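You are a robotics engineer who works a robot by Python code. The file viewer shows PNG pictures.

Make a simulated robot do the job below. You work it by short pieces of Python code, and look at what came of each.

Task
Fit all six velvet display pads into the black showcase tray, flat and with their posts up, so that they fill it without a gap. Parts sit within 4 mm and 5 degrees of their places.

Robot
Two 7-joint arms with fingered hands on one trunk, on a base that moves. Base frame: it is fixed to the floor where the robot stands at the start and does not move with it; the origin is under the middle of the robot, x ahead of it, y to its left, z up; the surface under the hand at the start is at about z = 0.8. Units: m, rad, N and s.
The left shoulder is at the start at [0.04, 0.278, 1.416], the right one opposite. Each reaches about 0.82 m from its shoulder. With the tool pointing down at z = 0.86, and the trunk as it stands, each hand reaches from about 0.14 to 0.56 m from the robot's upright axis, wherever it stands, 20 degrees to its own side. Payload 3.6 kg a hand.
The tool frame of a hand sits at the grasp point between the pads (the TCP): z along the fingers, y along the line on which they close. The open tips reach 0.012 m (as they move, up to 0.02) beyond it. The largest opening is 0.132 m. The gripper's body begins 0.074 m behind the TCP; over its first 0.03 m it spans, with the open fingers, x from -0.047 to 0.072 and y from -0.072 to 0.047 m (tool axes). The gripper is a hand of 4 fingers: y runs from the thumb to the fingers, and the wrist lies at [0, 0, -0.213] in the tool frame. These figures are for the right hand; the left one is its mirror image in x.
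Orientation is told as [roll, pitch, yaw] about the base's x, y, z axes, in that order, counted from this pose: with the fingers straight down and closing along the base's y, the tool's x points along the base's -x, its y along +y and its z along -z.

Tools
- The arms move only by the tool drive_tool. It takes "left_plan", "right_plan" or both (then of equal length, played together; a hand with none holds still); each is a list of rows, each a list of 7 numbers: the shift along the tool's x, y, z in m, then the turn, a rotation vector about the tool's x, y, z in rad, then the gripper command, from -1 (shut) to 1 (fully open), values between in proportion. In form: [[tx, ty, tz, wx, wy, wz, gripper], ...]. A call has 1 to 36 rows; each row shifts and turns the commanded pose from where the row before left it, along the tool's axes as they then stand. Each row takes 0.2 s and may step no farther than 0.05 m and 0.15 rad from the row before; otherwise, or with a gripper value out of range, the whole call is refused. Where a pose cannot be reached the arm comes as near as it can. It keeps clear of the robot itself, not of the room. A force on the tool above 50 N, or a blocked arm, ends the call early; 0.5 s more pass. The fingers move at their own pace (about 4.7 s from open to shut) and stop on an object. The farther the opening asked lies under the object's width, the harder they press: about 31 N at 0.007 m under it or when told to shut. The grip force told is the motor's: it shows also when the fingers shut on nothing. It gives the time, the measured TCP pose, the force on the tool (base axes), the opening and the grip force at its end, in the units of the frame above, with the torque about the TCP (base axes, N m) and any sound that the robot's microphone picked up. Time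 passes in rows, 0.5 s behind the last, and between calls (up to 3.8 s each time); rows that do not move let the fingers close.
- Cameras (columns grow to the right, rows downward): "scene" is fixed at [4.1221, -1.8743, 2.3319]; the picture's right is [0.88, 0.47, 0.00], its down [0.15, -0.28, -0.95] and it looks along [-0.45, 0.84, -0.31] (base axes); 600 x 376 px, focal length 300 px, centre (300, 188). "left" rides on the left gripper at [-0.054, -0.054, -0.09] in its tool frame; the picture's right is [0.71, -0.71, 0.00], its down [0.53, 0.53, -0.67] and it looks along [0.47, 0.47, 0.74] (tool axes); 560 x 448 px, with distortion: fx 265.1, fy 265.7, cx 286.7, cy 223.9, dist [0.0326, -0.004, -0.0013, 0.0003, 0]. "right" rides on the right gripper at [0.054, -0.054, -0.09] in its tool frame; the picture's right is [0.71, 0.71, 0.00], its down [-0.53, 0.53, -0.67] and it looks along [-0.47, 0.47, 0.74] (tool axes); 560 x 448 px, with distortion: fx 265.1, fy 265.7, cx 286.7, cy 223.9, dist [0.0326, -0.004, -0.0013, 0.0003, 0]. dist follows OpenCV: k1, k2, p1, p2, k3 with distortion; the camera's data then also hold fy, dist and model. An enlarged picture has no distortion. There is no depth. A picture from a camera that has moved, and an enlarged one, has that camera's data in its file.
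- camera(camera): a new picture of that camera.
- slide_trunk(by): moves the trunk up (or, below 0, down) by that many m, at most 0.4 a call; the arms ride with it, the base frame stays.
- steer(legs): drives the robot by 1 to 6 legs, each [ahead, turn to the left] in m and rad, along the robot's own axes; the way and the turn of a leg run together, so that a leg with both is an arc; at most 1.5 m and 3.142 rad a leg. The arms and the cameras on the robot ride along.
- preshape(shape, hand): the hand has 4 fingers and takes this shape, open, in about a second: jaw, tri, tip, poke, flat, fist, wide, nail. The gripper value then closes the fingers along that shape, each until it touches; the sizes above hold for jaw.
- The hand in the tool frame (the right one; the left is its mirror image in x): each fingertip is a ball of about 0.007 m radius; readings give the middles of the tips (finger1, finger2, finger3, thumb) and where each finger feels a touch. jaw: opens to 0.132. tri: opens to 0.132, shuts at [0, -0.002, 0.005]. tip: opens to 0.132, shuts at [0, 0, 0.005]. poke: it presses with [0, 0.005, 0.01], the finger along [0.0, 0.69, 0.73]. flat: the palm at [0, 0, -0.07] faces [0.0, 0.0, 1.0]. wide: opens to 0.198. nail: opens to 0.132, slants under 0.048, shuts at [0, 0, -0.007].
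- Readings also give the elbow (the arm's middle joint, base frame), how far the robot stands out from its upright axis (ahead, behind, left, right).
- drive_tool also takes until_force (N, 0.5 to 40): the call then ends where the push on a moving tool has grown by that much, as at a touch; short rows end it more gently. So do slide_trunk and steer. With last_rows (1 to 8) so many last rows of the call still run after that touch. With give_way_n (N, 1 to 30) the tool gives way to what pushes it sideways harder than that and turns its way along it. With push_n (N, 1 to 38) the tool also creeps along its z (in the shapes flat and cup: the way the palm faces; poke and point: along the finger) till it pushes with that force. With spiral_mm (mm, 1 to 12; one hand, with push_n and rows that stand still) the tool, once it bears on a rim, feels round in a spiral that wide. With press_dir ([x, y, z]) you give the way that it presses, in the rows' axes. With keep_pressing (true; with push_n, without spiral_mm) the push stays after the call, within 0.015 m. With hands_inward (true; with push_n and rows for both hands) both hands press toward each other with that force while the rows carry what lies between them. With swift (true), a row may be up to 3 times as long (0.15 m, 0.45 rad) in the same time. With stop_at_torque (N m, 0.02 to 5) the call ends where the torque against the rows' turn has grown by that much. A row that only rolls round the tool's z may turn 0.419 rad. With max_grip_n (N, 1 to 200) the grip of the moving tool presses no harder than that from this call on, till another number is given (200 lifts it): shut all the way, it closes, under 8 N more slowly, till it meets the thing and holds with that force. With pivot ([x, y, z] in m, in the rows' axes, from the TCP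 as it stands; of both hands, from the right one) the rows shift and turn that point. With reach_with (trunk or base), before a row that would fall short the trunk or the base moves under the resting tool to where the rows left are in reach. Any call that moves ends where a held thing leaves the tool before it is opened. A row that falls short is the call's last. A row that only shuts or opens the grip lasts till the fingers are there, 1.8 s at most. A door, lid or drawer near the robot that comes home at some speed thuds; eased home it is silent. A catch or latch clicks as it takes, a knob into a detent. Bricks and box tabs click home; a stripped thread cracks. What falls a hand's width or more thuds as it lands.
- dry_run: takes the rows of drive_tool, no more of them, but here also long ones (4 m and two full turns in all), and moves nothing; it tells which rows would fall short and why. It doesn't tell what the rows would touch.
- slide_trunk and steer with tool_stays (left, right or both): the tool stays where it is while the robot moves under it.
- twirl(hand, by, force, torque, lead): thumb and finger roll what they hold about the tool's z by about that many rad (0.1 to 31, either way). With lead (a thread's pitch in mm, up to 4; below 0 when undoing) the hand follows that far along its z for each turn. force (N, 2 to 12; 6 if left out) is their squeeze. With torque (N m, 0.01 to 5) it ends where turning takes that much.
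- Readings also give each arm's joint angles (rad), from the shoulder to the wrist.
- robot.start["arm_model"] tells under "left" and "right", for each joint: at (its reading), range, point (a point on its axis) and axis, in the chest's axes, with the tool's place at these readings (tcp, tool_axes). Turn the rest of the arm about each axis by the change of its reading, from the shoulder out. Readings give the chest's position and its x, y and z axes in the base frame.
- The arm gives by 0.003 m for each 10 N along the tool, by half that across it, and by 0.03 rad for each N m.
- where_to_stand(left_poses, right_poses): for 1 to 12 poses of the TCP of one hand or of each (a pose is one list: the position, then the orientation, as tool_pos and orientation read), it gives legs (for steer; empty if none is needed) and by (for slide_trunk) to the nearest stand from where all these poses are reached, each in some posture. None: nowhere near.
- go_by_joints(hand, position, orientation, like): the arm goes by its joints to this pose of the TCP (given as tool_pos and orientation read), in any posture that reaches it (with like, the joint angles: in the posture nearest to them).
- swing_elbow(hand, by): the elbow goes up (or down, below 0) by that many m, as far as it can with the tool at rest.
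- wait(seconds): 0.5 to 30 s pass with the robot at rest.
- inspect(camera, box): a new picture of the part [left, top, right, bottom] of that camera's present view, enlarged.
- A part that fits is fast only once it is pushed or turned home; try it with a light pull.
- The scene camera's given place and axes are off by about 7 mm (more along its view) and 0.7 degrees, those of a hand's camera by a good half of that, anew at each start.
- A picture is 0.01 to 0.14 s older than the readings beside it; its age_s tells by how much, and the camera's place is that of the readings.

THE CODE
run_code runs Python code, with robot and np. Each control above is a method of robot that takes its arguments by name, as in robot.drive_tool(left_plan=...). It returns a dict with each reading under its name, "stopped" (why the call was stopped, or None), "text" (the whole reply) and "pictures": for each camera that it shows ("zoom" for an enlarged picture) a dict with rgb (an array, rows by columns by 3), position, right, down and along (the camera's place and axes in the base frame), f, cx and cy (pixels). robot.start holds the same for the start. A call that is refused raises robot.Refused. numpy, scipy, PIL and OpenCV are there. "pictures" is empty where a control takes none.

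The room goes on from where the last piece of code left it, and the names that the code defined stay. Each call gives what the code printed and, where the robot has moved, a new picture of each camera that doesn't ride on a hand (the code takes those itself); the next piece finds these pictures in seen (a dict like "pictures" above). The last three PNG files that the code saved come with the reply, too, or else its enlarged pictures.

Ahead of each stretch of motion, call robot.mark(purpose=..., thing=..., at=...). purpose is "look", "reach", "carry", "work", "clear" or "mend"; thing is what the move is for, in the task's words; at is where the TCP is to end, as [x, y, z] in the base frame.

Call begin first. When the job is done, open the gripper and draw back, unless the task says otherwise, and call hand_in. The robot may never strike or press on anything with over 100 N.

Request:
begin()

```text
The code runs in /workdir/runs/start0.
clock: 0.0
left_tool_pos: [0.4155, 0.0518, 1.1296]
left_orientation: [-0.001, 0.001, 0.0]
left_contact_force: [0.3, 0.3, 0.1]
left_wrist_torque: [-0.03, 0.0, 0.01]
left_finger_gap: 0.1319
left_finger_force: 0.1
left_shape: jaw
left_fingertips: [[-0.0735, 0.0007, 0.0044], [-0.0004, 0.0738, 0.0057], [0.0734, 0.0001, 0.0045], [0.0003, -0.0732, 0.005]]
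left_joint angles: [1.386, 0.518, -1.358, 1.682, -1.691, 1.463, -0.14]
left_elbow: [0.3482, 0.3306, 1.3782]
right_tool_pos: [0.3452, -0.2385, 1.1052]
right_orientation: [0.0, 0.002, -0.001]
right_contact_force: [0.4, -0.7, 0.0]
right_wrist_torque: [0.01, 0.02, -0.01]
right_finger_gap: 0.1321
right_finger_force: 0.0
right_shape: jaw
right_fingertips: [[0.0715, 0.0004, 0.0047], [0.0004, 0.0722, 0.005], [-0.0722, 0.0, 0.0049], [0.0002, -0.0735, 0.0051]]
right_joint angles: [0.625, 0.859, -0.707, 2.197, 1.133, -1.868, -0.398]
right_elbow: [0.2104, -0.4856, 1.2468]
trunk travel left (down, up): [-0.676, 0.0]
robot x, y, heading: [0.001, 0.0013, -0.002]
stands out: [0.496, 0.251, 0.388, 0.56]
chest position: [0.001, 0.0004, 1.3983]
chest axes: [[1.0, 0.0002, -0.0001], [-0.0002, 1.0, 0.0], [0.0001, 0.0, 1.0]]
at 0 s; pictures: scene
```

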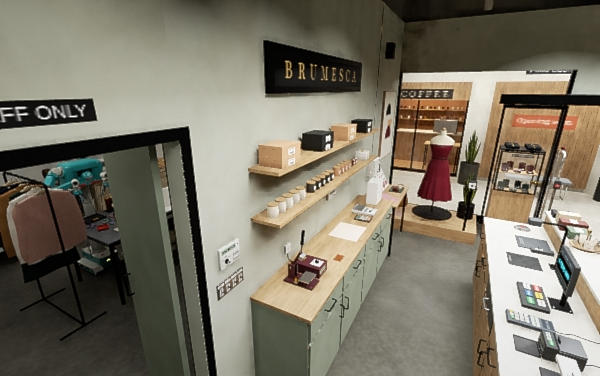

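```python
from PIL import Image
import json
print(robot.start.keys())
print(robot.start['text'])
for c in ['left','right']:
    r=robot.camera(camera=c)
    p=r['pictures'][c]
    print({k:v for k,v in p.items() if k!='rgb'})
    Image.fromarray(p['rgb']).save(f'{c}0.png')
print(robot.start['arm_model'])
```

```text
dict_keys(['stopped', 'text', 'clock', 'left_tool_pos', 'left_orientation', 'left_contact_force', 'left_wrist_torque', 'left_finger_gap', 'left_finger_force', 'left_shape', 'left_fingertips', 'left_joint angles', 'left_elbow', 'right_tool_pos', 'right_orientation', 'right_contact_force', 'right_wrist_torque', 'right_finger_gap', 'right_finger_force', 'right_shape', 'right_fingertips', 'right_joint angles', 'right_elbow', 'trunk travel left (down, up)', 'robot x, y, heading', 'stands out', 'chest position', 'chest axes', 'pictures', 'arm_model'])
clock: 0.0
left_tool_pos: [0.4155, 0.0518, 1.1296]
left_orientation: [-0.001, 0.001, 0.0]
left_contact_force: [0.3, 0.3, 0.1]
left_wrist_torque: [-0.03, 0.0, 0.01]
left_finger_gap: 0.1319
left_finger_force: 0.1
left_shape: jaw
left_fingertips: [[-0.0735, 0.0007, 0.0044], [-0.0004, 0.0738, 0.0057], [0.0734, 0.0001, 0.0045], [0.0003, -0.0732, 0.005]]
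left_joint angles: [1.386, 0.518, -1.358, 1.682, -1.691, 1.463, -0.14]
left_elbow: [0.3482, 0.3306, 1.3782]
right_tool_pos: [0.3452, -0.2385, 1.1052]
right_orientation: [0.0, 0.002, -0.001]
right_contact_force: [0.4, -0.7, 0.0]
right_wrist_torque: [0.01, 0.02, -0.01]
right_finger_gap: 0.1321
right_finger_force: 0.0
right_shape: jaw
right_fingertips: [[0.0715, 0.0004, 0.0047], [0.0004, 0.0722, 0.005], [-0.0722, 0.0, 0.0049], [0.0002, -0.0735, 0.0051]]
right_joint angles: [0.625, 0.859, -0.707, 2.197, 1.133, -1.868, -0.398]
right_elbow: [0.2104, -0.4856, 1.2468]
trunk travel left (down, up): [-0.676, 0.0]
robot x, y, heading: [0.001, 0.0013, -0.002]
stands out: [0.496, 0.251, 0.388, 0.56]
chest position: [0.001, 0.0004, 1.3983]
chest axes: [[1.0, 0.0002, -0.0001], [-0.0002, 1.0, 0.0], [0.0001, 0.0, 1.0]]
{'position': array([ 0.4705, -0.0019,  1.2199]), 'right': array([-7.074e-01, -7.068e-01,  4.000e-04]), 'down': array([-0.5248,  0.5257,  0.6695]), 'along': array([-0.4733,  0.4734, -0.7429]), 'f': 265.1, 'cx': 286.7, 'cy': 223.9, 'fy': 265.7, 'dist': array([ 0.0326, -0.004 , -0.0013,  0.0003,  0.    ]), 'model': 'radial', 'age_s': 0.016}
{'position': array([ 0.2902, -0.2922,  1.1959]), 'right': array([-0.7076,  0.7066,  0.0014]), 'down': array([0.526 , 0.5255, 0.6688]), 'along': array([ 0.4718,  0.4739, -0.7435]), 'f': 265.1, 'cx': 286.7, 'cy': 223.9, 'fy': 265.7, 'dist': array([ 0.0326, -0.004 , -0.0013,  0.0003,  0.    ]), 'model': 'radial', 'age_s': 0.035}
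{'left': {'at': [1.38562, 0.51906, -1.35787, 1.68285, -1.69157, 1.46276, -0.14032], 'range': [[-1.15192, 2.96706], [-0.40143, 2.56563], [-2.56563, 2.56563], [0.03491, 2.51327], [-2.86234, 2.86234], [-2.00713, 2.00713], [-3.00197, 3.00197]], 'point': [[0.0188, 0.2146, 0.0015], [0.0385, 0.2778, 0.0172], [0.1284, 0.3022, 0.0072], [0.3451, 0.3311, -0.0196], [0.3866, 0.2448, -0.0331], [0.4138, 0.052, -0.0542], [0.4138, 0.052, -0.1092]], 'axis': [[0.0003, -0.9553, -0.2955], [0.1834, -0.2904, 0.9392], [-0.9595, -0.2607, 0.1067], [-0.134, 0.0893, -0.9869], [-0.139, 0.9844, 0.1079], [0.9902, 0.1398, 0.0002], [-0.0002, -0.0001, 1.0]], 'slides': [False, False, False, False, False, False, False], 'tcp': [0.4138, 0.052, -0.2671], 'tool_axes': [[-1.0, 0.0001, -0.0002], [0.0001, 1.0, 0.0001], [0.0002, 0.0001, -1.0]]}, 'right': {'at': [0.62553, 0.858, -0.70616, 2.19754, 1.1322, -1.86663, -0.39811], 'range': [[-1.15192, 2.96706], [-0.40143, 2.56563], [-2.56563, 2.56563], [0.03491, 2.51327], [-2.86234, 2.86234], [-2.00713, 2.00713], [-3.00197, 3.00197]], 'point': [[0.0188, -0.2145, 0.0015], [0.0306, -0.2814, 0.0052], [0.0771, -0.3478, -0.0416], [0.2095, -0.4859, -0.1509], [0.2695, -0.4115, -0.1359], [0.3421, -0.2388, -0.0789], [0.3421, -0.2389, -0.1339]], 'axis': [[-0.0003, -0.9553, 0.2955], [-0.8101, -0.1731, -0.5601], [0.4972, -0.7091, -0.5], [0.2893, -0.4078, 0.866], [0.3708, 0.8818, 0.2914], [0.9218, -0.3876, -0.0002], [-0.0003, -0.0001, -1.0]], 'slides': [False, False, False, False, False, False, False], 'tcp': [0.342, -0.2389, -0.2917], 'tool_axes': [[-1.0, -0.0001, 0.0003], [-0.0001, 1.0, -0.0001], [-0.0003, -0.0001, -1.0]]}}
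at 0 s; pictures: left0.png, right0.png
```

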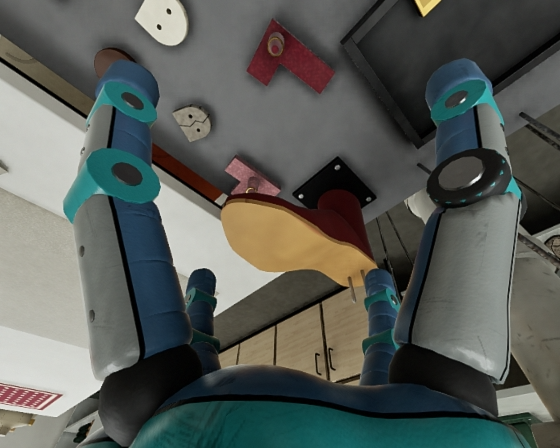

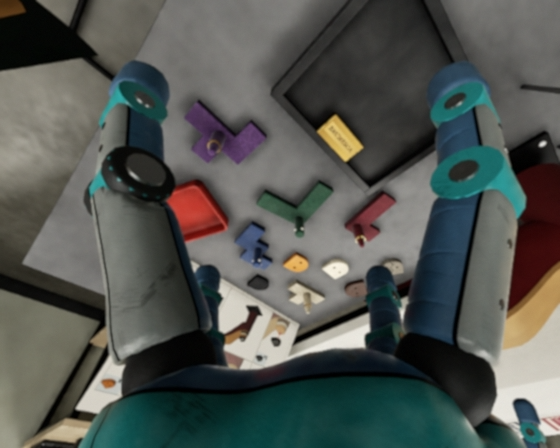

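```python
r=robot.inspect(camera='scene',box=[20,140,160,280])
p=r['pictures']['zoom']; print({k:v for k,v in p.items() if k!='rgb'}, p['rgb'].shape)
Image.fromarray(p['rgb']).save('z0.png')
r=robot.inspect(camera='right',box=[150,0,470,320])
p=r['pictures']['zoom']; print({k:v for k,v in p.items() if k!='rgb'}, p['rgb'].shape)
Image.fromarray(p['rgb']).save('z1.png')
r=robot.inspect(camera='left',box=[120,0,440,320])
p=r['pictures']['zoom']; print({k:v for k,v in p.items() if k!='rgb'}, p['rgb'].shape)
Image.fromarray(p['rgb']).save('z2.png')
```

```text
{'position': array([ 4.1221, -1.8743,  2.3319]), 'right': array([0.8804, 0.4742, 0.    ]), 'down': array([ 0.1482, -0.2751, -0.9499]), 'along': array([-0.4505,  0.8363, -0.3125]), 'f': 805.5, 'cx': 805.7, 'cy': 128.9, 'age_s': 0.037} (376, 600, 3)
{'position': array([ 0.2902, -0.2922,  1.1959]), 'right': array([-0.7076,  0.7066,  0.0014]), 'down': array([0.526 , 0.5255, 0.6688]), 'along': array([ 0.4718,  0.4739, -0.7435]), 'f': 376.4, 'cx': 248.0, 'cy': 309.6, 'age_s': 0.035} (445, 560, 3)
{'position': array([ 0.4705, -0.0019,  1.2199]), 'right': array([-7.074e-01, -7.068e-01,  4.000e-04]), 'down': array([-0.5248,  0.5257,  0.6695]), 'along': array([-0.4733,  0.4734, -0.7429]), 'f': 376.3, 'cx': 289.2, 'cy': 309.6, 'age_s': 0.016} (445, 560, 3)
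at 0 s; pictures: z0.png, z1.png, z2.png
```

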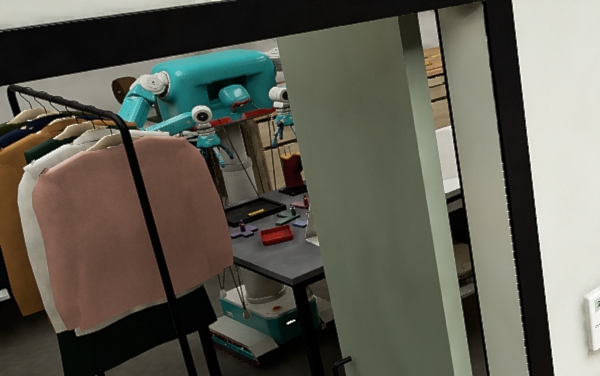

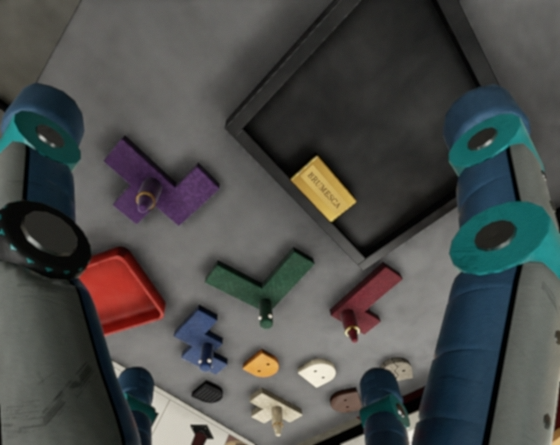

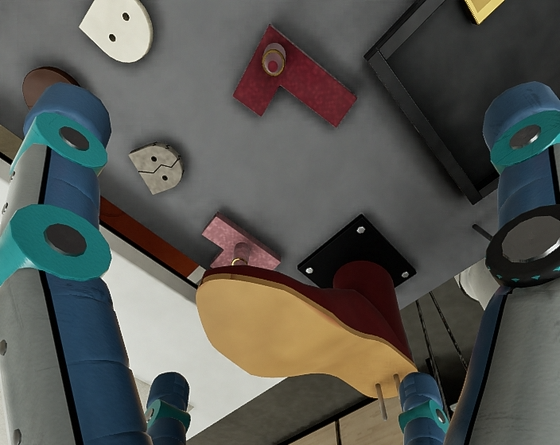

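```python
import cv2, pickle
from scipy.spatial.transform import Rotation as Rot
def camR(p):
    R=np.array([p['right'],p['down'],p['along']],float)
    u,s,vt=np.linalg.svd(R); return u@vt
def proj(p,X):
    X=np.asarray(X,float); c=(X-p['position'])@camR(p).T
    x=c[...,0]/c[...,2]; y=c[...,1]/c[...,2]
    if 'dist' in p and p['dist'] is not None:
        k1,k2,p1,p2,k3=p['dist']; r2=x*x+y*y; d=1+k1*r2+k2*r2**2+k3*r2**3
        x,y=x*d+2*p1*x*y+p2*(r2+2*x*x), y*d+p1*(r2+2*y*y)+2*p2*x*y
    u=np.stack([p['f']*x+p['cx'],p.get('fy',p['f'])*y+p['cy']],-1)
    u[c[...,2]<=0.01]=-1e4
    return u
def ray(p,uv):
    uv=np.asarray(uv,float).reshape(-1,2)
    K=np.array([[p['f'],0,p['cx']],[0,p.get('fy',p['f']),p['cy']],[0,0,1]])
    d=np.array(p['dist'],float) if p.get('dist') is not None else np.zeros(5)
    n=cv2.undistortPoints(uv.reshape(-1,1,2),K,d).reshape(-1,2)
    v=np.c_[n,np.ones(len(n))]@camR(p)
    return v/np.linalg.norm(v,axis=1)[:,None]
def onz(p,uv,z):
    v=ray(p,uv); t=(z-p['position'][2])/v[:,2]
    return p['position']+v*t[:,None]
def zoom(cam,box):
    return robot.inspect(camera=cam,box=[int(b) for b in box])['pictures']['zoom']
def tiles(cam,x0,y0,x1,y1,w=140,h=112,ov=0.85):
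    out=[]
    nx=max(1,int(np.ceil((x1-x0-w)/(w*ov)))+1); ny=max(1,int(np.ceil((y1-y0-h)/(h*ov)))+1)
    for y in np.linspace(y0,y1-h,ny):
        for x in np.linspace(x0,x1-w,nx):
            out.append(zoom(cam,[x,y,x+w,y+h]))
    return out
def ortho(ps,z,xr,yr,res=0.0005,grid=0.05):
    # picture: up = +x, left = +y
    xs=np.arange(xr[1],xr[0],-res); ys=np.arange(yr[1],yr[0],-res)
    X,Y=np.meshgrid(xs,ys,indexing='ij'); P=np.stack([X,Y,np.full_like(X,z)],-1)
    acc=np.zeros(X.shape+(3,)); W=np.zeros(X.shape)
    for p in ps:
        u=proj(p,P).astype(np.float32); H,Wd=p['rgb'].shape[:2]
        w=np.clip(np.minimum(np.minimum(u[...,0],Wd-1-u[...,0]),np.minimum(u[...,1],H-1-u[...,1])),0,30)*(p['f']/265.)**6
        im=cv2.remap(p['rgb'],u[...,0],u[...,1],cv2.INTER_LINEAR)
        acc+=im*w[...,None]; W+=w
    im=(acc/np.maximum(W,1e-9)[...,None]).astype(np.uint8)
    if grid:
        im=im.copy()
        for gx in np.arange(np.ceil(xr[0]/grid)*grid,xr[1],grid):
            r=int(round((xr[1]-gx)/res)); cv2.putText(im,f'{gx:.2f}',(2,r-2),0,0.4,(0,255,255),1)
            for gy in np.arange(np.ceil(yr[0]/grid)*grid,yr[1],grid):
                c=int(round((yr[1]-gy)/res)); cv2.drawMarker(im,(c,r),(0,255,255),cv2.MARKER_CROSS,7,1)
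        for gy in np.arange(np.ceil(yr[0]/grid)*grid,yr[1],grid):
            c=int(round((yr[1]-gy)/res)); cv2.putText(im,f'{gy:.2f}',(c+2,12),0,0.4,(0,255,255),1)
    return im
def save(im,n): Image.fromarray(im).save(n)
R0=[robot.camera(camera='right')['pictures']['right']]+tiles('right',140,0,560,330)
L0=[robot.camera(camera='left')['pictures']['left']]+tiles('left',80,0,560,300)
pickle.dump((R0,L0),open('v0.pkl','wb'))
print(len(R0),len(L0),R0[1]['f'])
save(ortho(R0,0.8,(0.1,0.8),(-0.45,0.35),0.0008),'oR.png')
save(ortho(L0,0.8,(0.1,0.8),(-0.45,0.35),0.0008),'oL.png')
```

```text
17 13 1076.2
at 0 s; pictures: oR.png, oL.png
```

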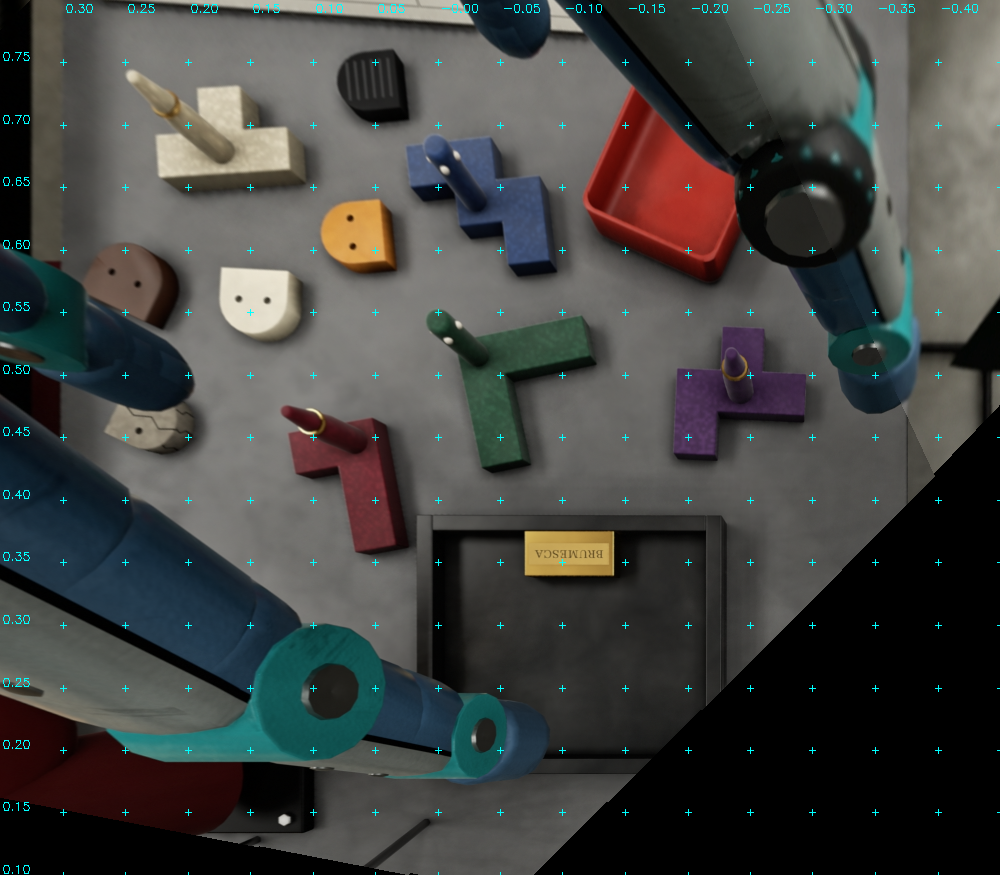

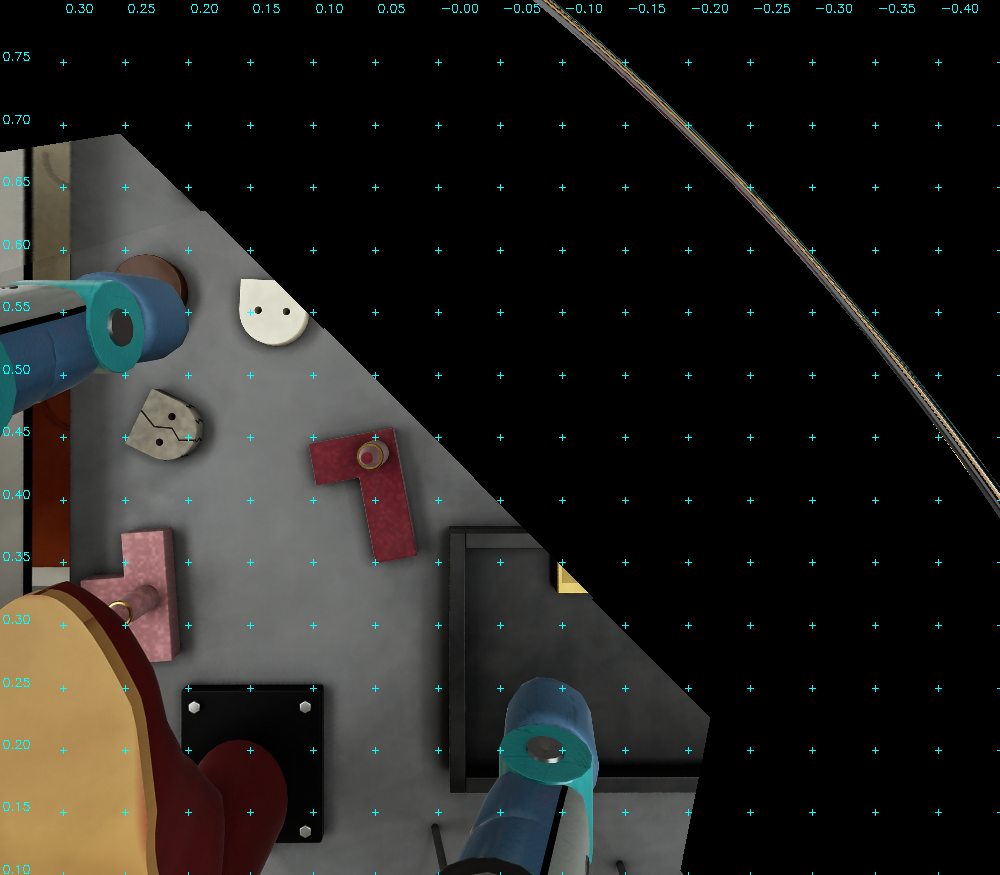

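```python
def zat(cam,p0,X,w=94):
    u=proj(p0,np.array([X]))[0]; h=w*0.8
    x=min(max(u[0]-w/2,0),560-w); y=min(max(u[1]-h/2,0),448-h)
    return zoom(cam,[x,y,x+w,y+h])
def mont(ps,n,cols=2):
    ims=[cv2.resize(p['rgb'] if isinstance(p,dict) else p,(560,448)) if (p['rgb'] if isinstance(p,dict) else p).shape[:2]!=(448,560) and False else (p['rgb'] if isinstance(p,dict) else p) for p in ps]
    H=max(i.shape[0] for i in ims); W=max(i.shape[1] for i in ims)
    rows=(len(ims)+cols-1)//cols
    M=np.zeros((rows*H,cols*W,3),np.uint8)
    for k,i in enumerate(ims): M[(k//cols)*H:(k//cols)*H+i.shape[0],(k%cols)*W:(k%cols)*W+i.shape[1]]=i
    save(M,n); return (H,W)
ZR={k:zat('right',R0[0],X) for k,X in dict(purple=[0.485,-0.24,0.8],green=[0.49,-0.06,0.8],blue=[0.64,-0.03,0.8],red=[0.42,0.075,0.8],cream=[0.69,0.17,0.8],plate=[0.36,-0.105,0.8]).items()}
ZL={k:zat('left',L0[0],X) for k,X in dict(red=[0.41,0.06,0.8],pink=[0.32,0.25,0.8]).items()}
print(mont([ZR[k] for k in ['purple','green','blue','red']],'a.png'))
print(mont([ZR['cream'],ZR['plate'],ZL['red'],ZL['pink']],'b.png'))
z=zoom('scene',[65,185,135,240]); save(z['rgb'],'c.png')
```

```text
(445, 560)
(445, 560)
at 0 s; pictures: a.png, b.png, c.png
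```

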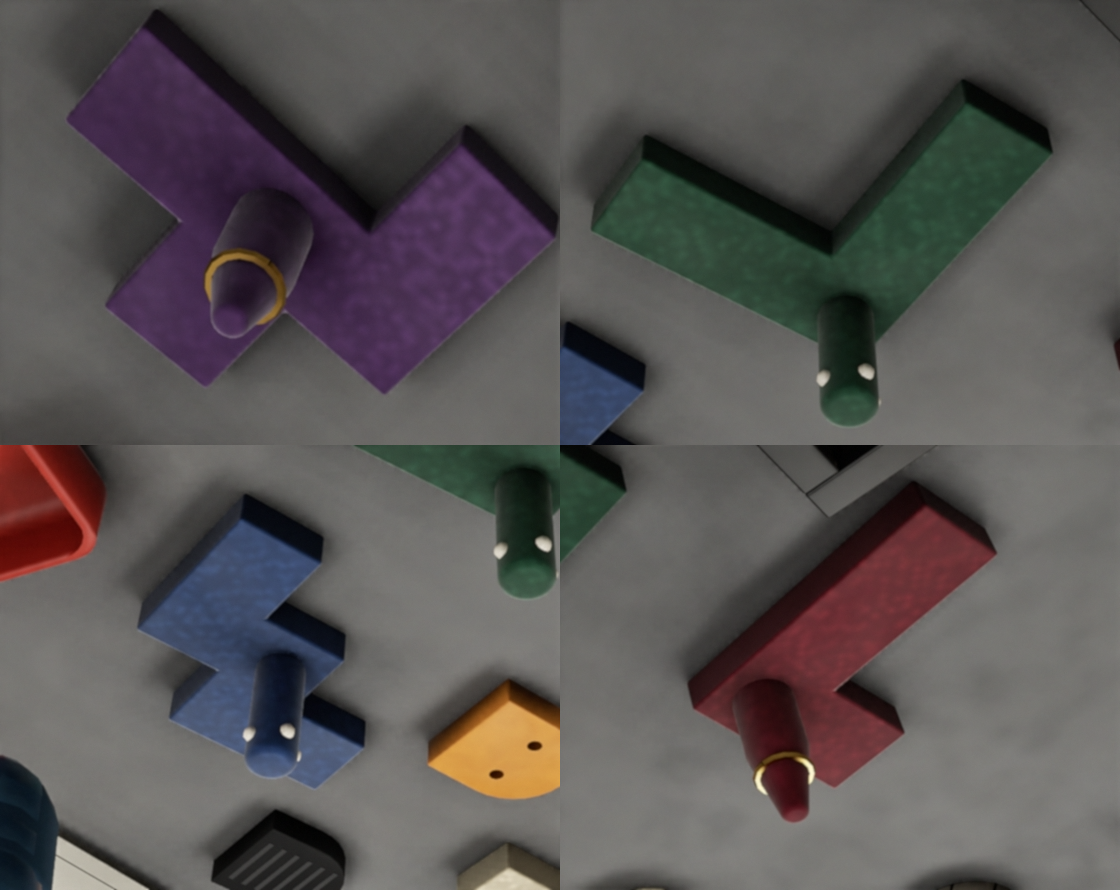

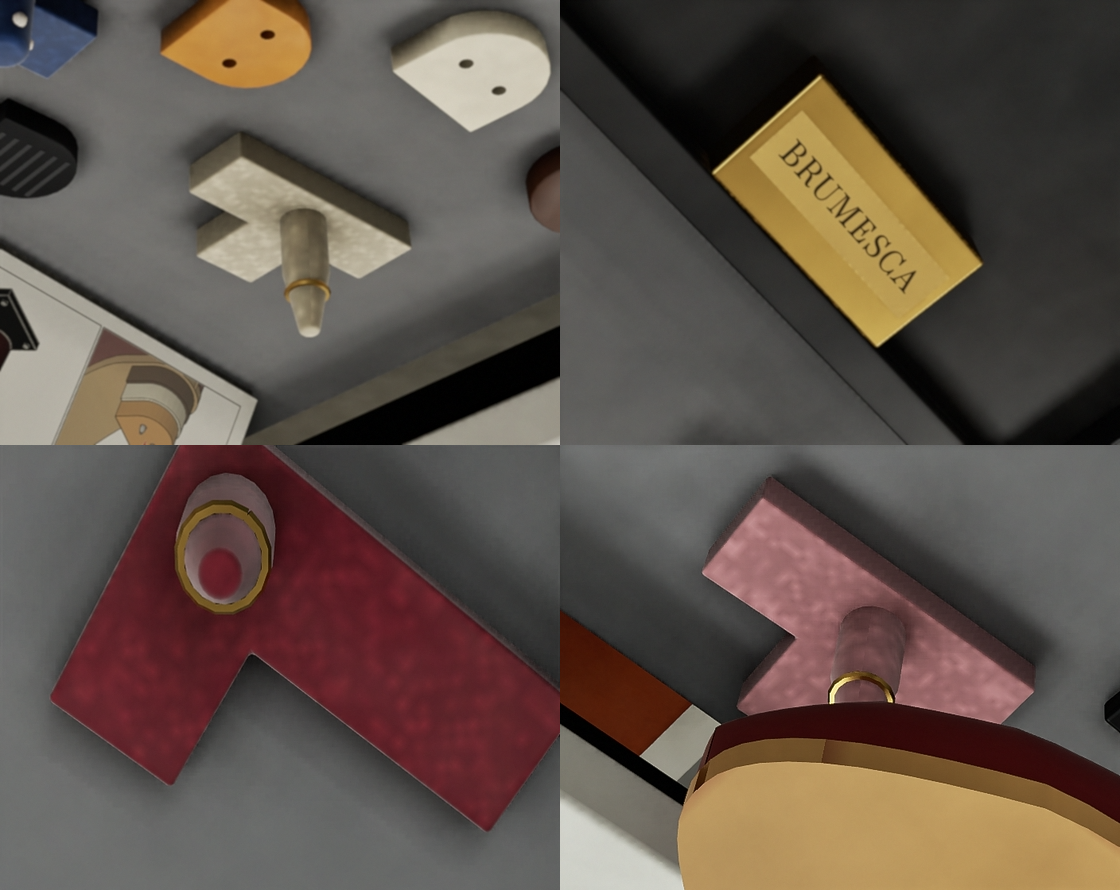

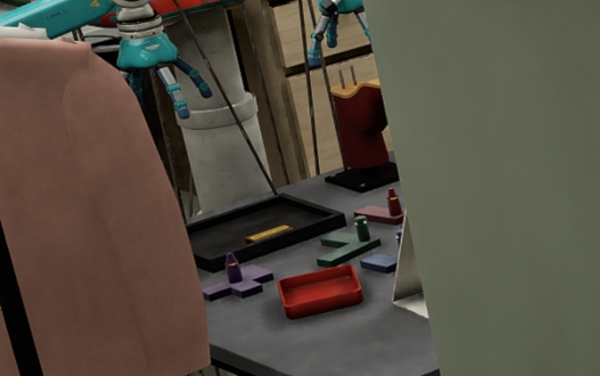

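```python
# cells (i,j): i along +x, j along +y, post cell at (0,0), as they lie now
shapes=dict(
 purple=[(0,0),(1,0),(0,1),(0,-1),(-1,1)],
 green=[(0,0),(-1,0),(-2,0),(0,-1),(0,-2)],
 blue=[(0,0),(1,0),(1,1),(0,-1),(-1,-1)],
 red=[(0,0),(0,1),(-1,0),(-2,0)],
 cream=[(0,0),(1,0),(0,1),(0,-1)],
 pink=[(0,0),(1,0),(-1,0),(0,1),(-1,1)])
def rotc(c,k):
    for _ in range(k%4): c=[(-j,i) for i,j in c]
    return c
def solve(shapes):
    free={(i,j) for i in range(5) for j in range(6)}-{(4,2),(4,3)}
    sols=[]
    def rec(free,left,acc):
        if not free: sols.append(dict(acc)); return
        t=min(free)
        for n in left:
            for k in range(4):
                c=rotc(shapes[n],k); m=min(c); o=(t[0]-m[0],t[1]-m[1])
                s={(i+o[0],j+o[1]) for i,j in c}
                if s<=free: rec(free-s,[x for x in left if x!=n],acc+[(n,(o,k))])
    rec(free,list(shapes),[]); return sols
sols=solve(shapes)
for s in sols:
    print(s); G=[['#']*6 for _ in range(5)]
    for n,(o,k) in s.items():
        for i,j in rotc(shapes[n],k):
            ch={'pink':'k'}.get(n,n[0]); G[4-i-o[0]][5-j-o[1]]=ch.upper() if (i,j)==(0,0) else ch
    print('\n'.join(' '.join(g) for g in G))
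zs1=zoom('left',[205,150,405,310]); zs2=zoom('right',[360,120,560,360]); zs3=zoom('scene',[90,180,130,220])
save(zs1['rgb'],'a.png'); save(zs2['rgb'],'b.png'); save(zs3['rgb'],'c.png')
```

```text
{'pink': ((0, 1), 3), 'green': ((0, 3), 2), 'cream': ((2, 0), 1), 'red': ((1, 5), 2), 'blue': ((3, 1), 1), 'purple': ((3, 4), 3)}
p p # # b b
r P p b B c
r p g b c C
R r g k k c
g g G k K k
at 0 s; pictures: a.png, b.png, c.png
```

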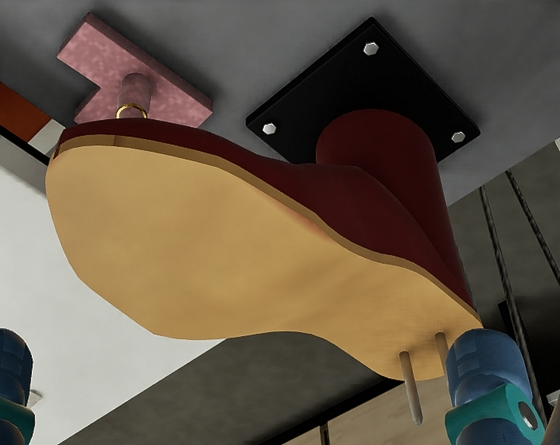

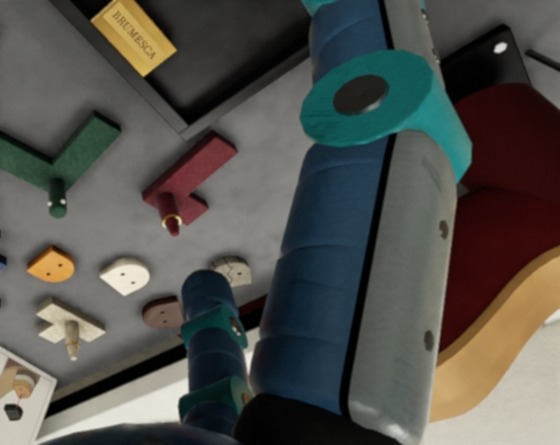

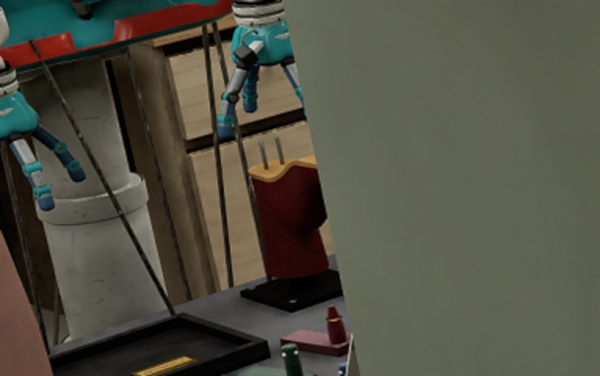

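```python
def tri(obs):
    A=np.zeros((3,3)); b=np.zeros(3); L=[]
    for p,uv in obs:
        v=ray(p,uv)[0]; M=np.eye(3)-np.outer(v,v); A+=M; b+=M@p['position']; L.append((M,p['position']))
    X=np.linalg.solve(A,b); return X,[round(float(np.linalg.norm(M@(X-o))),4) for M,o in L]
np.set_printoptions(precision=4,suppress=True,linewidth=150)
print('pin1 base',tri([(zs1,(404,353)),(zs3,(282,164))]))
print('pin2 base',tri([(zs1,(440,335)),(zs3,(266,167))]))
print('pin1 tip',tri([(zs1,(418,420)),(zs3,(277,138))]))
# red pad corners
for a,b in [((903-560,732-445),(173,785-445)),((835-560,786-445),(51,698-445)),((996-560,552-445),(488,831-445)),((835-560,690-445),(251,653-445)),((795-560,812-445),(220,573-445))]:
    print(tri([(ZR['red'],a),(ZL['red'],b)]))
sole=[(47,175),(60,152),(113,146),(175,150),(215,167),(270,200),(320,238),(365,262),(410,268),(480,325),(445,375),(400,380),(360,365),(320,338),(285,331),(225,339),(155,335),(80,280),(60,245),(50,210)]
for z in (1.0,1.03,1.05):
    S=onz(zs1,sole,z); print(z,S.min(0),S.max(0))
print(onz(zs1,[(371,48),(269,129),(458,137)],0.81))
```

```text
pin1 base (array([0.2114, 0.1494, 1.0056]), [0.0069, 0.0069])
pin2 base (array([0.219 , 0.1249, 1.0114]), [0.0064, 0.0064])
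pin1 tip (array([0.2155, 0.1476, 1.0444]), [0.0072, 0.0072])
(array([0.4146, 0.0919, 0.8208]), [0.0001, 0.0001])
(array([0.4454, 0.0984, 0.8199]), [0.0005, 0.0005])
(array([0.3553, 0.0472, 0.8201]), [0.0002, 0.0002])
(array([0.4202, 0.0602, 0.8206]), [0.0003, 0.0003])
(array([0.4394, 0.0473, 0.8701]), [0.0005, 0.0005])
1.0 [0.1727 0.1088 1.    ] [0.3943 0.2216 1.    ]
1.03 [0.2133 0.0937 1.03  ] [0.4047 0.1911 1.03  ]
1.05 [0.2404 0.0836 1.05  ] [0.4117 0.1708 1.05  ]
[[0.2403 0.1033 0.81  ]
 [0.2397 0.1908 0.81  ]
 [0.143  0.1037 0.81  ]]
at 0 s; pictures: none, as the robot has not moved
```

```python
import time
FM=1000.; MW,MH=2120,1700
def mosaic(ps):
    p0=ps[0]
    m=dict(position=np.array(p0['position']),right=p0['right'],down=p0['down'],along=p0['along'],f=FM,cx=1070.,cy=850.)
    U,V=np.meshgrid(np.arange(MW,dtype=np.float32),np.arange(MH,dtype=np.float32))
    x=(U-m['cx'])/FM; y=(V-m['cy'])/FM
    acc=np.zeros((MH,MW,3),np.float32); W=np.zeros((MH,MW),np.float32)
    for p in ps:
        if p.get('dist') is not None:
            k1,k2,p1,p2,k3=p['dist']; r2=x*x+y*y; d=1+k1*r2+k2*r2**2
            xx,yy=x*d+2*p1*x*y+p2*(r2+2*x*x), y*d+p1*(r2+2*y*y)+2*p2*x*y; wt=1e-4
        else: xx,yy=x,y; wt=1
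        u=(p['f']*xx+p['cx']).astype(np.float32); v=(p.get('fy',p['f'])*yy+p['cy']).astype(np.float32)
        H,Wd=p['rgb'].shape[:2]
        w=np.clip(np.minimum(np.minimum(u,Wd-1-u),np.minimum(v,H-1-v)),0,30)*wt
        acc+=cv2.remap(p['rgb'],u,v,cv2.INTER_LINEAR)*w[...,None]; W+=w
    m['rgb']=(acc/np.maximum(W,1e-9)[...,None]).astype(np.uint8); m['ok']=W>1
    return m
t=time.time()
V={}
V['r0']=mosaic(R0); V['r0']['cam']='right'; V['l0']=mosaic(L0); V['l0']['cam']='left'
print(time.time()-t)
save(ortho([V['r0']],0.82,(0.16,0.56),(-0.32,0.12),0.0004),'a.png')
save(ortho([V['l0']],0.808,(0.0,0.56),(-0.2,0.4),0.0006),'b.png')
for h,P in [('right',[0.478,-0.243,0.84]),('right',[0.62,-0.045,0.84]),('right',[0.66,0.145,0.84]),('left',[0.66,0.145,0.84]),('left',[0.28,-0.19,0.84]),('left',[0.21,-0.16,0.84])]:
    r=robot.where_to_stand(**{h+'_poses':[P+[0,0,0]]}); print(h,P,r['text'])
```

```text
1.6721417903900146
right [0.478, -0.243, 0.84] legs: []
by: -0.2
right [0.62, -0.045, 0.84] legs: [[-0.075, 0.0], [0.0, 1.047]]
by: -0.2
right [0.66, 0.145, 0.84] legs: [[-0.075, 0.0], [0.0, 1.047]]
by: -0.3
left [0.66, 0.145, 0.84] legs: [[0.0, -1.571], [0.075, 0.0], [0.0, 0.524]]
by: -0.2
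left [0.28, -0.19, 0.84] legs: [[0.0, -1.571], [0.075, 0.0], [0.0, 1.571]]
by: -0.2
left [0.21, -0.16, 0.84] legs: [[0.0, -1.571], [0.075, 0.0], [0.0, 1.571]]
by: -0.1
at 0 s; pictures: scene, a.png, b.png
```

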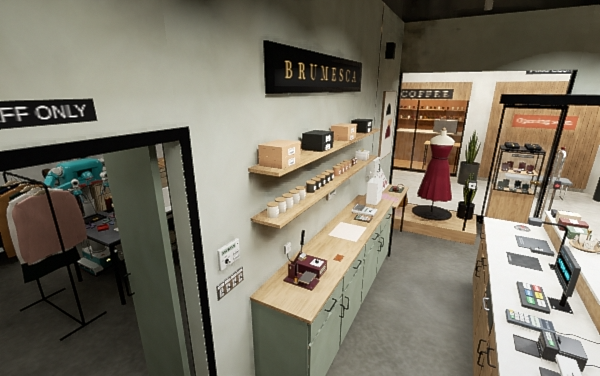

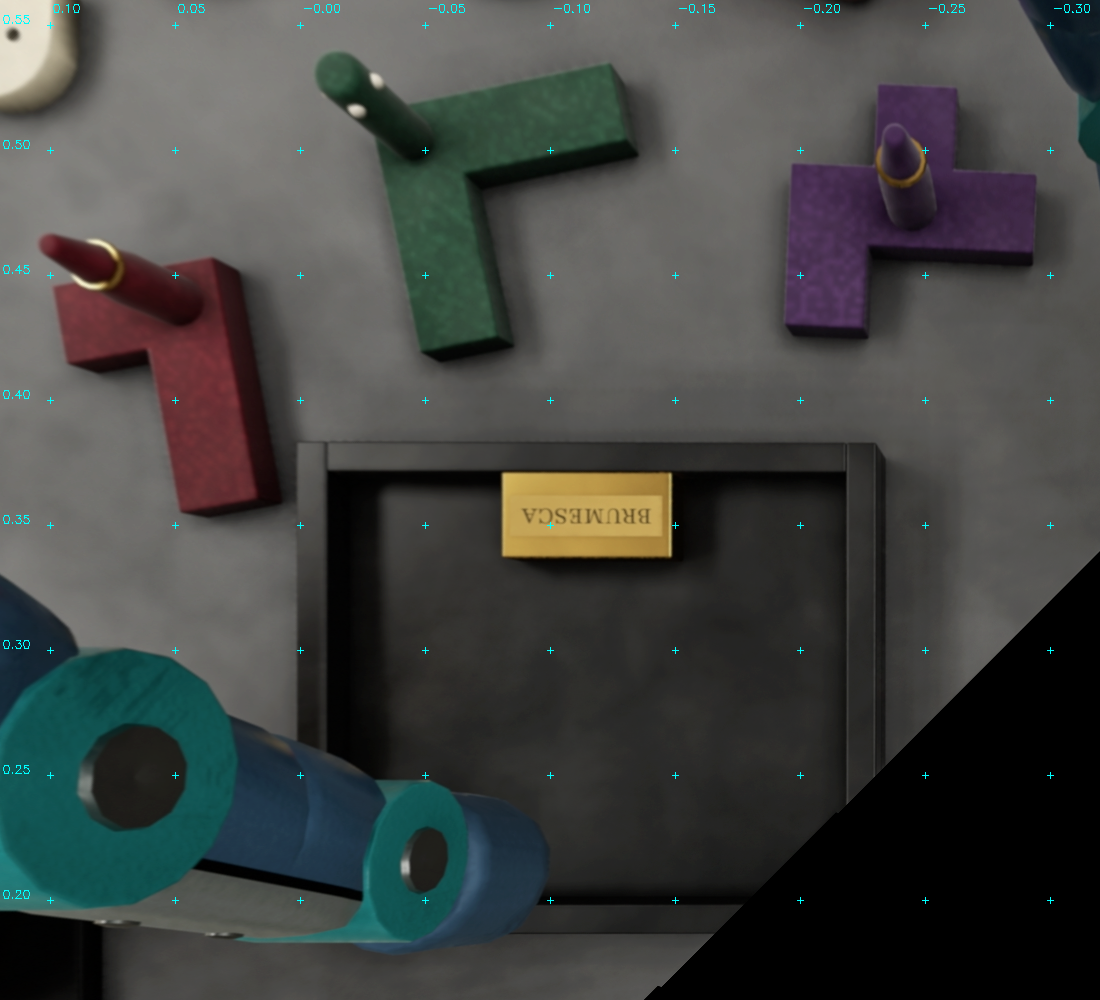

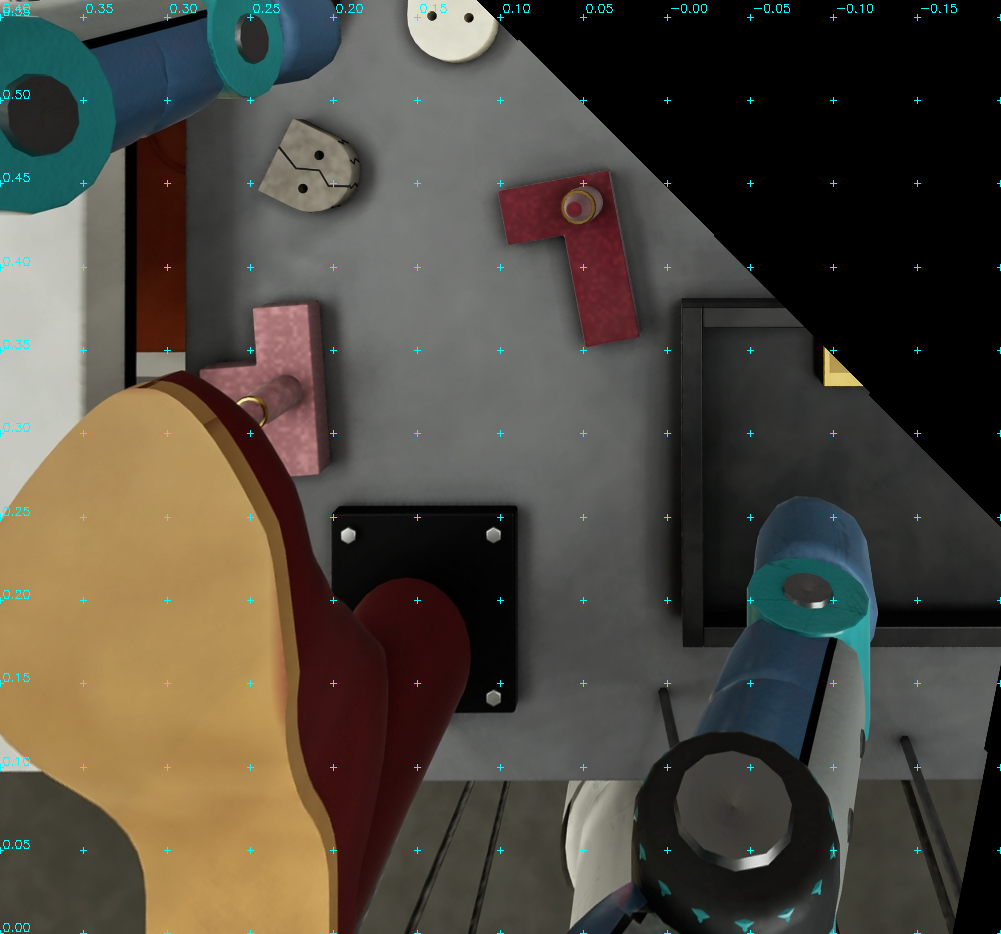

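```python
zb=zoom('scene',[50,215,140,290]); save(np.clip((cv2.resize(zb['rgb'],None,fx=1.8,fy=1.8,interpolation=cv2.INTER_CUBIC)/255.)**0.6*255,0,255).astype(np.uint8),'a.png')
print({k:v for k,v in zb.items() if k!='rgb'})
z2=zoom('right',[0,0,200,300]); save(np.clip((z2['rgb']/255.)**0.6*255,0,255).astype(np.uint8),'b.png')
z3=zoom('left',[340,100,560,448]); save(np.clip((z3['rgb']/255.)**0.6*255,0,255).astype(np.uint8),'c.png')
```

```text
{'position': array([ 4.1221, -1.8743,  2.3319]), 'right': array([0.8804, 0.4742, 0.    ]), 'down': array([ 0.1482, -0.2751, -0.9499]), 'along': array([-0.4505,  0.8363, -0.3125]), 'f': 1503.7, 'cx': 1327.7, 'cy': -135.4, 'age_s': 0.037}
at 0 s; pictures: a.png, b.png, c.png
```

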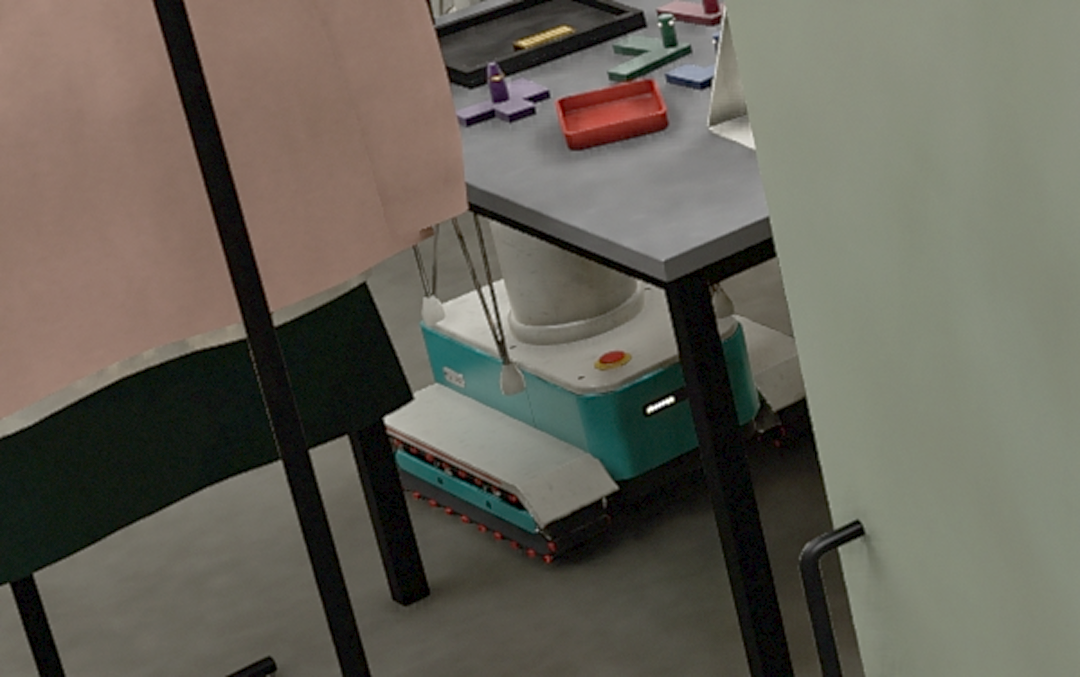

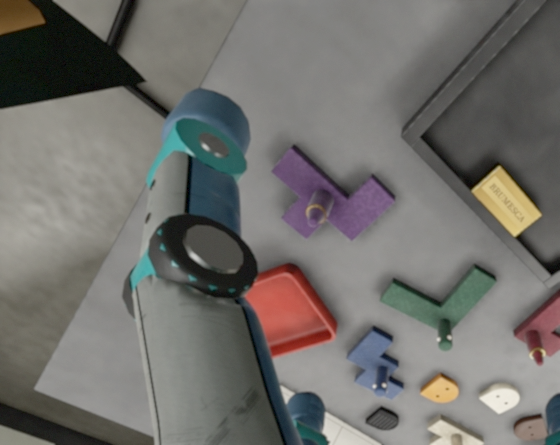

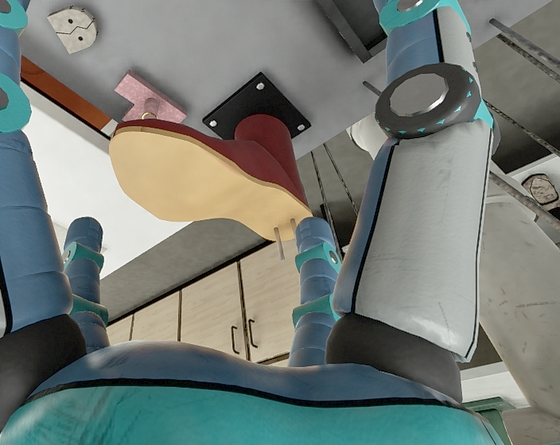

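```python
print(onz(zb,np.array([(405,605),(430,595),(393,597),(550,562),(412,497)])/1.8,0.0))
print(onz(zb,np.array([(665,262),(468,183),(770,215)])/1.8,0.808))
print(onz(zb,np.array([(540,528),(618,488),(385,415)])/1.8,0.11))
print(onz(z2,[(35,388),(200,85),(246,0)],0.808))
from scipy.optimize import least_squares
AM=robot.start['arm_model']
R0m=np.diag([-1.,1,-1])
def ori2R(o): return Rot.from_euler('xyz',o).as_matrix()@R0m
def R2ori(R): return Rot.from_matrix(R@R0m).as_euler('xyz')
def fk(h,q,chest=np.array([0.001,0,1.3985]),hd=0):
    m=AM[h]; R=np.eye(3); t=np.zeros(3); pts=[]
    for i in range(7):
        p=np.array(m['point'][i]); a=np.array(m['axis'][i]); a=a/np.linalg.norm(a)
        pts.append(R@p+t)
        Ri=Rot.from_rotvec(a*(q[i]-m['at'][i])).as_matrix()
        t=t+R@(p-Ri@p); R=R@Ri
    H=Rot.from_euler('z',hd).as_matrix()
    return H@(R@np.array(m['tcp'])+t)+chest, H@R@np.array(m['tool_axes']).T, np.array(pts)@H.T+chest
def ik(h,P,R,q0,dz=0,hd=0,wq=0.002):
    m=AM[h]; lo,hi=np.array(m['range']).T; ch=np.array([0.001,0,1.3985+dz])
    def f(q):
        p,Rq,_=fk(h,q,ch,hd); return np.r_[p-P,0.2*Rot.from_matrix(Rq@R.T).as_rotvec(),wq*(q-q0)]
    s=least_squares(f,np.clip(q0,lo+0.031,hi-0.031),bounds=(lo+0.03,hi-0.03))
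    return s.x,np.linalg.norm(s.fun[:6]),fk(h,s.x,ch,hd)[2]
qL=np.array(robot.start['left_joint angles']); qR=np.array(robot.start['right_joint angles'])
def Ryaw(y): return Rot.from_euler('z',y).as_matrix()
def Rtool(yaw,tilt=0,tdir=0):
    # wrist leans by tilt toward the direction tdir
    ax=np.array([-np.sin(tdir),np.cos(tdir),0])
    return Rot.from_rotvec(ax*tilt).as_matrix()@Ryaw(yaw)@R0m
D=np.pi/180
for dz in (-0.1,-0.2,-0.25,-0.3):
  for h,n,P,td in [('right','blue',[0.62,-0.045,0.84],202),('right','cream',[0.66,0.145,0.84],214),('left','cream',[0.66,0.145,0.84],168)]:
    print(dz,h,n,[round(ik(h,np.array(P),Rtool(0,t*D,td*D),qL if h=='left' else qR,dz)[1],3) for t in (0,10,15,20,25,30,40)])
```

```text
[[ 0.112  -0.3374  0.    ]
 [ 0.1179 -0.3078  0.    ]
 [ 0.0768 -0.3352  0.    ]
 [ 0.1858 -0.1818  0.    ]
 [-0.1684 -0.1859  0.    ]]
[[ 1.0622 -0.3731  0.808 ]
 [ 0.6532 -0.3703  0.808 ]
 [ 1.0573 -0.2462  0.808 ]]
[[ 0.2753 -0.2221  0.11  ]
 [ 0.2709 -0.1122  0.11  ]
 [-0.2366 -0.1657  0.11  ]]
[[ 1.0269 -0.374   0.808 ]
 [ 0.4746 -0.3739  0.808 ]
 [ 0.397  -0.3741  0.808 ]]
-0.1 right blue [np.float64(0.055), np.float64(0.033), np.float64(0.022), np.float64(0.012), np.float64(0.002), np.float64(0.0), np.float64(0.0)]
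-0.1 right cream [np.float64(0.145), np.float64(0.125), np.float64(0.116), np.float64(0.108), np.float64(0.1), np.float64(0.093), np.float64(0.081)]
-0.1 left cream [np.float64(0.061), np.float64(0.039), np.float64(0.028), np.float64(0.018), np.float64(0.009), np.float64(0.001), np.float64(0.0)]
-0.2 right blue [np.float64(0.031), np.float64(0.006), np.float64(0.0), np.float64(0.0), np.float64(0.0), np.float64(0.0), np.float64(0.0)]
-0.2 right cream [np.float64(0.119), np.float64(0.097), np.float64(0.087), np.float64(0.077), np.float64(0.067), np.float64(0.058), np.float64(0.042)]
-0.2 left cream [np.float64(0.037), np.float64(0.013), np.float64(0.001), np.float64(0.0), np.float64(0.0), np.float64(0.0), np.float64(0.0)]
-0.25 right blue [np.float64(0.023), np.float64(0.0), np.float64(0.0), np.float64(0.0), np.float64(0.0), np.float64(0.0), np.float64(0.0)]
-0.25 right cream [np.float64(0.111), np.float64(0.088), np.float64(0.077), np.float64(0.066), np.float64(0.056), np.float64(0.046), np.float64(0.028)]
-0.25 left cream [np.float64(0.029), np.float64(0.004), np.float64(0.0), np.float64(0.0), np.float64(0.0), np.float64(0.0), np.float64(0.0)]
-0.3 right blue [np.float64(0.018), np.float64(0.0), np.float64(0.0), np.float64(0.0), np.float64(0.0), np.float64(0.0), np.float64(0.0)]
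-0.3 right cream [np.float64(0.105), np.float64(0.082), np.float64(0.07), np.float64(0.059), np.float64(0.048), np.float64(0.037), np.float64(0.018)]
-0.3 left cream [np.float64(0.024), np.float64(0.0), np.float64(0.0), np.float64(0.0), np.float64(0.0), np.float64(0.0), np.float64(0.0)]
at 0 s; pictures: none, as the robot has not moved
```

```python
zc=zoom('scene',[45,152,125,208])
def draw_pts(p,pts,sc=1.8,gam=0.7):
    im=np.clip((cv2.resize(p['rgb'],None,fx=sc,fy=sc,interpolation=cv2.INTER_CUBIC)/255.)**gam*255,0,255).astype(np.uint8)
    for n,X in pts:
        u=proj(p,np.array([X],float))[0]*sc
        cv2.drawMarker(im,(int(u[0]),int(u[1])),(255,255,0),cv2.MARKER_CROSS,8,1); cv2.putText(im,n,(int(u[0])+4,int(u[1])-3),0,0.4,(255,255,0),1)
    return im
pts=[]
for h,q in (('left',qL),('right',qR)):
    p,R,J=fk(h,q); pts+=[(h[0]+str(i+1),J[i]) for i in range(7)]+[(h[0]+'tcp',p)]
pts+=[('c%.2f'%z,[0,0,z]) for z in (1.0,1.1,1.2,1.3,1.4,1.5)]+[('f',[0.1,y,1.3]) for y in (-0.2,0,0.2)]+[('red',[0.44,0.046,0.87])]
save(draw_pts(zc,pts),'a.png')
save(draw_pts(zoom('right',[400,300,560,448]),pts,1.2),'b.png')
save(draw_pts(zoom('left',[0,0,280,448]),pts,1.8),'c.png')
```

```text
at 0 s; pictures: a.png, b.png, c.png
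```

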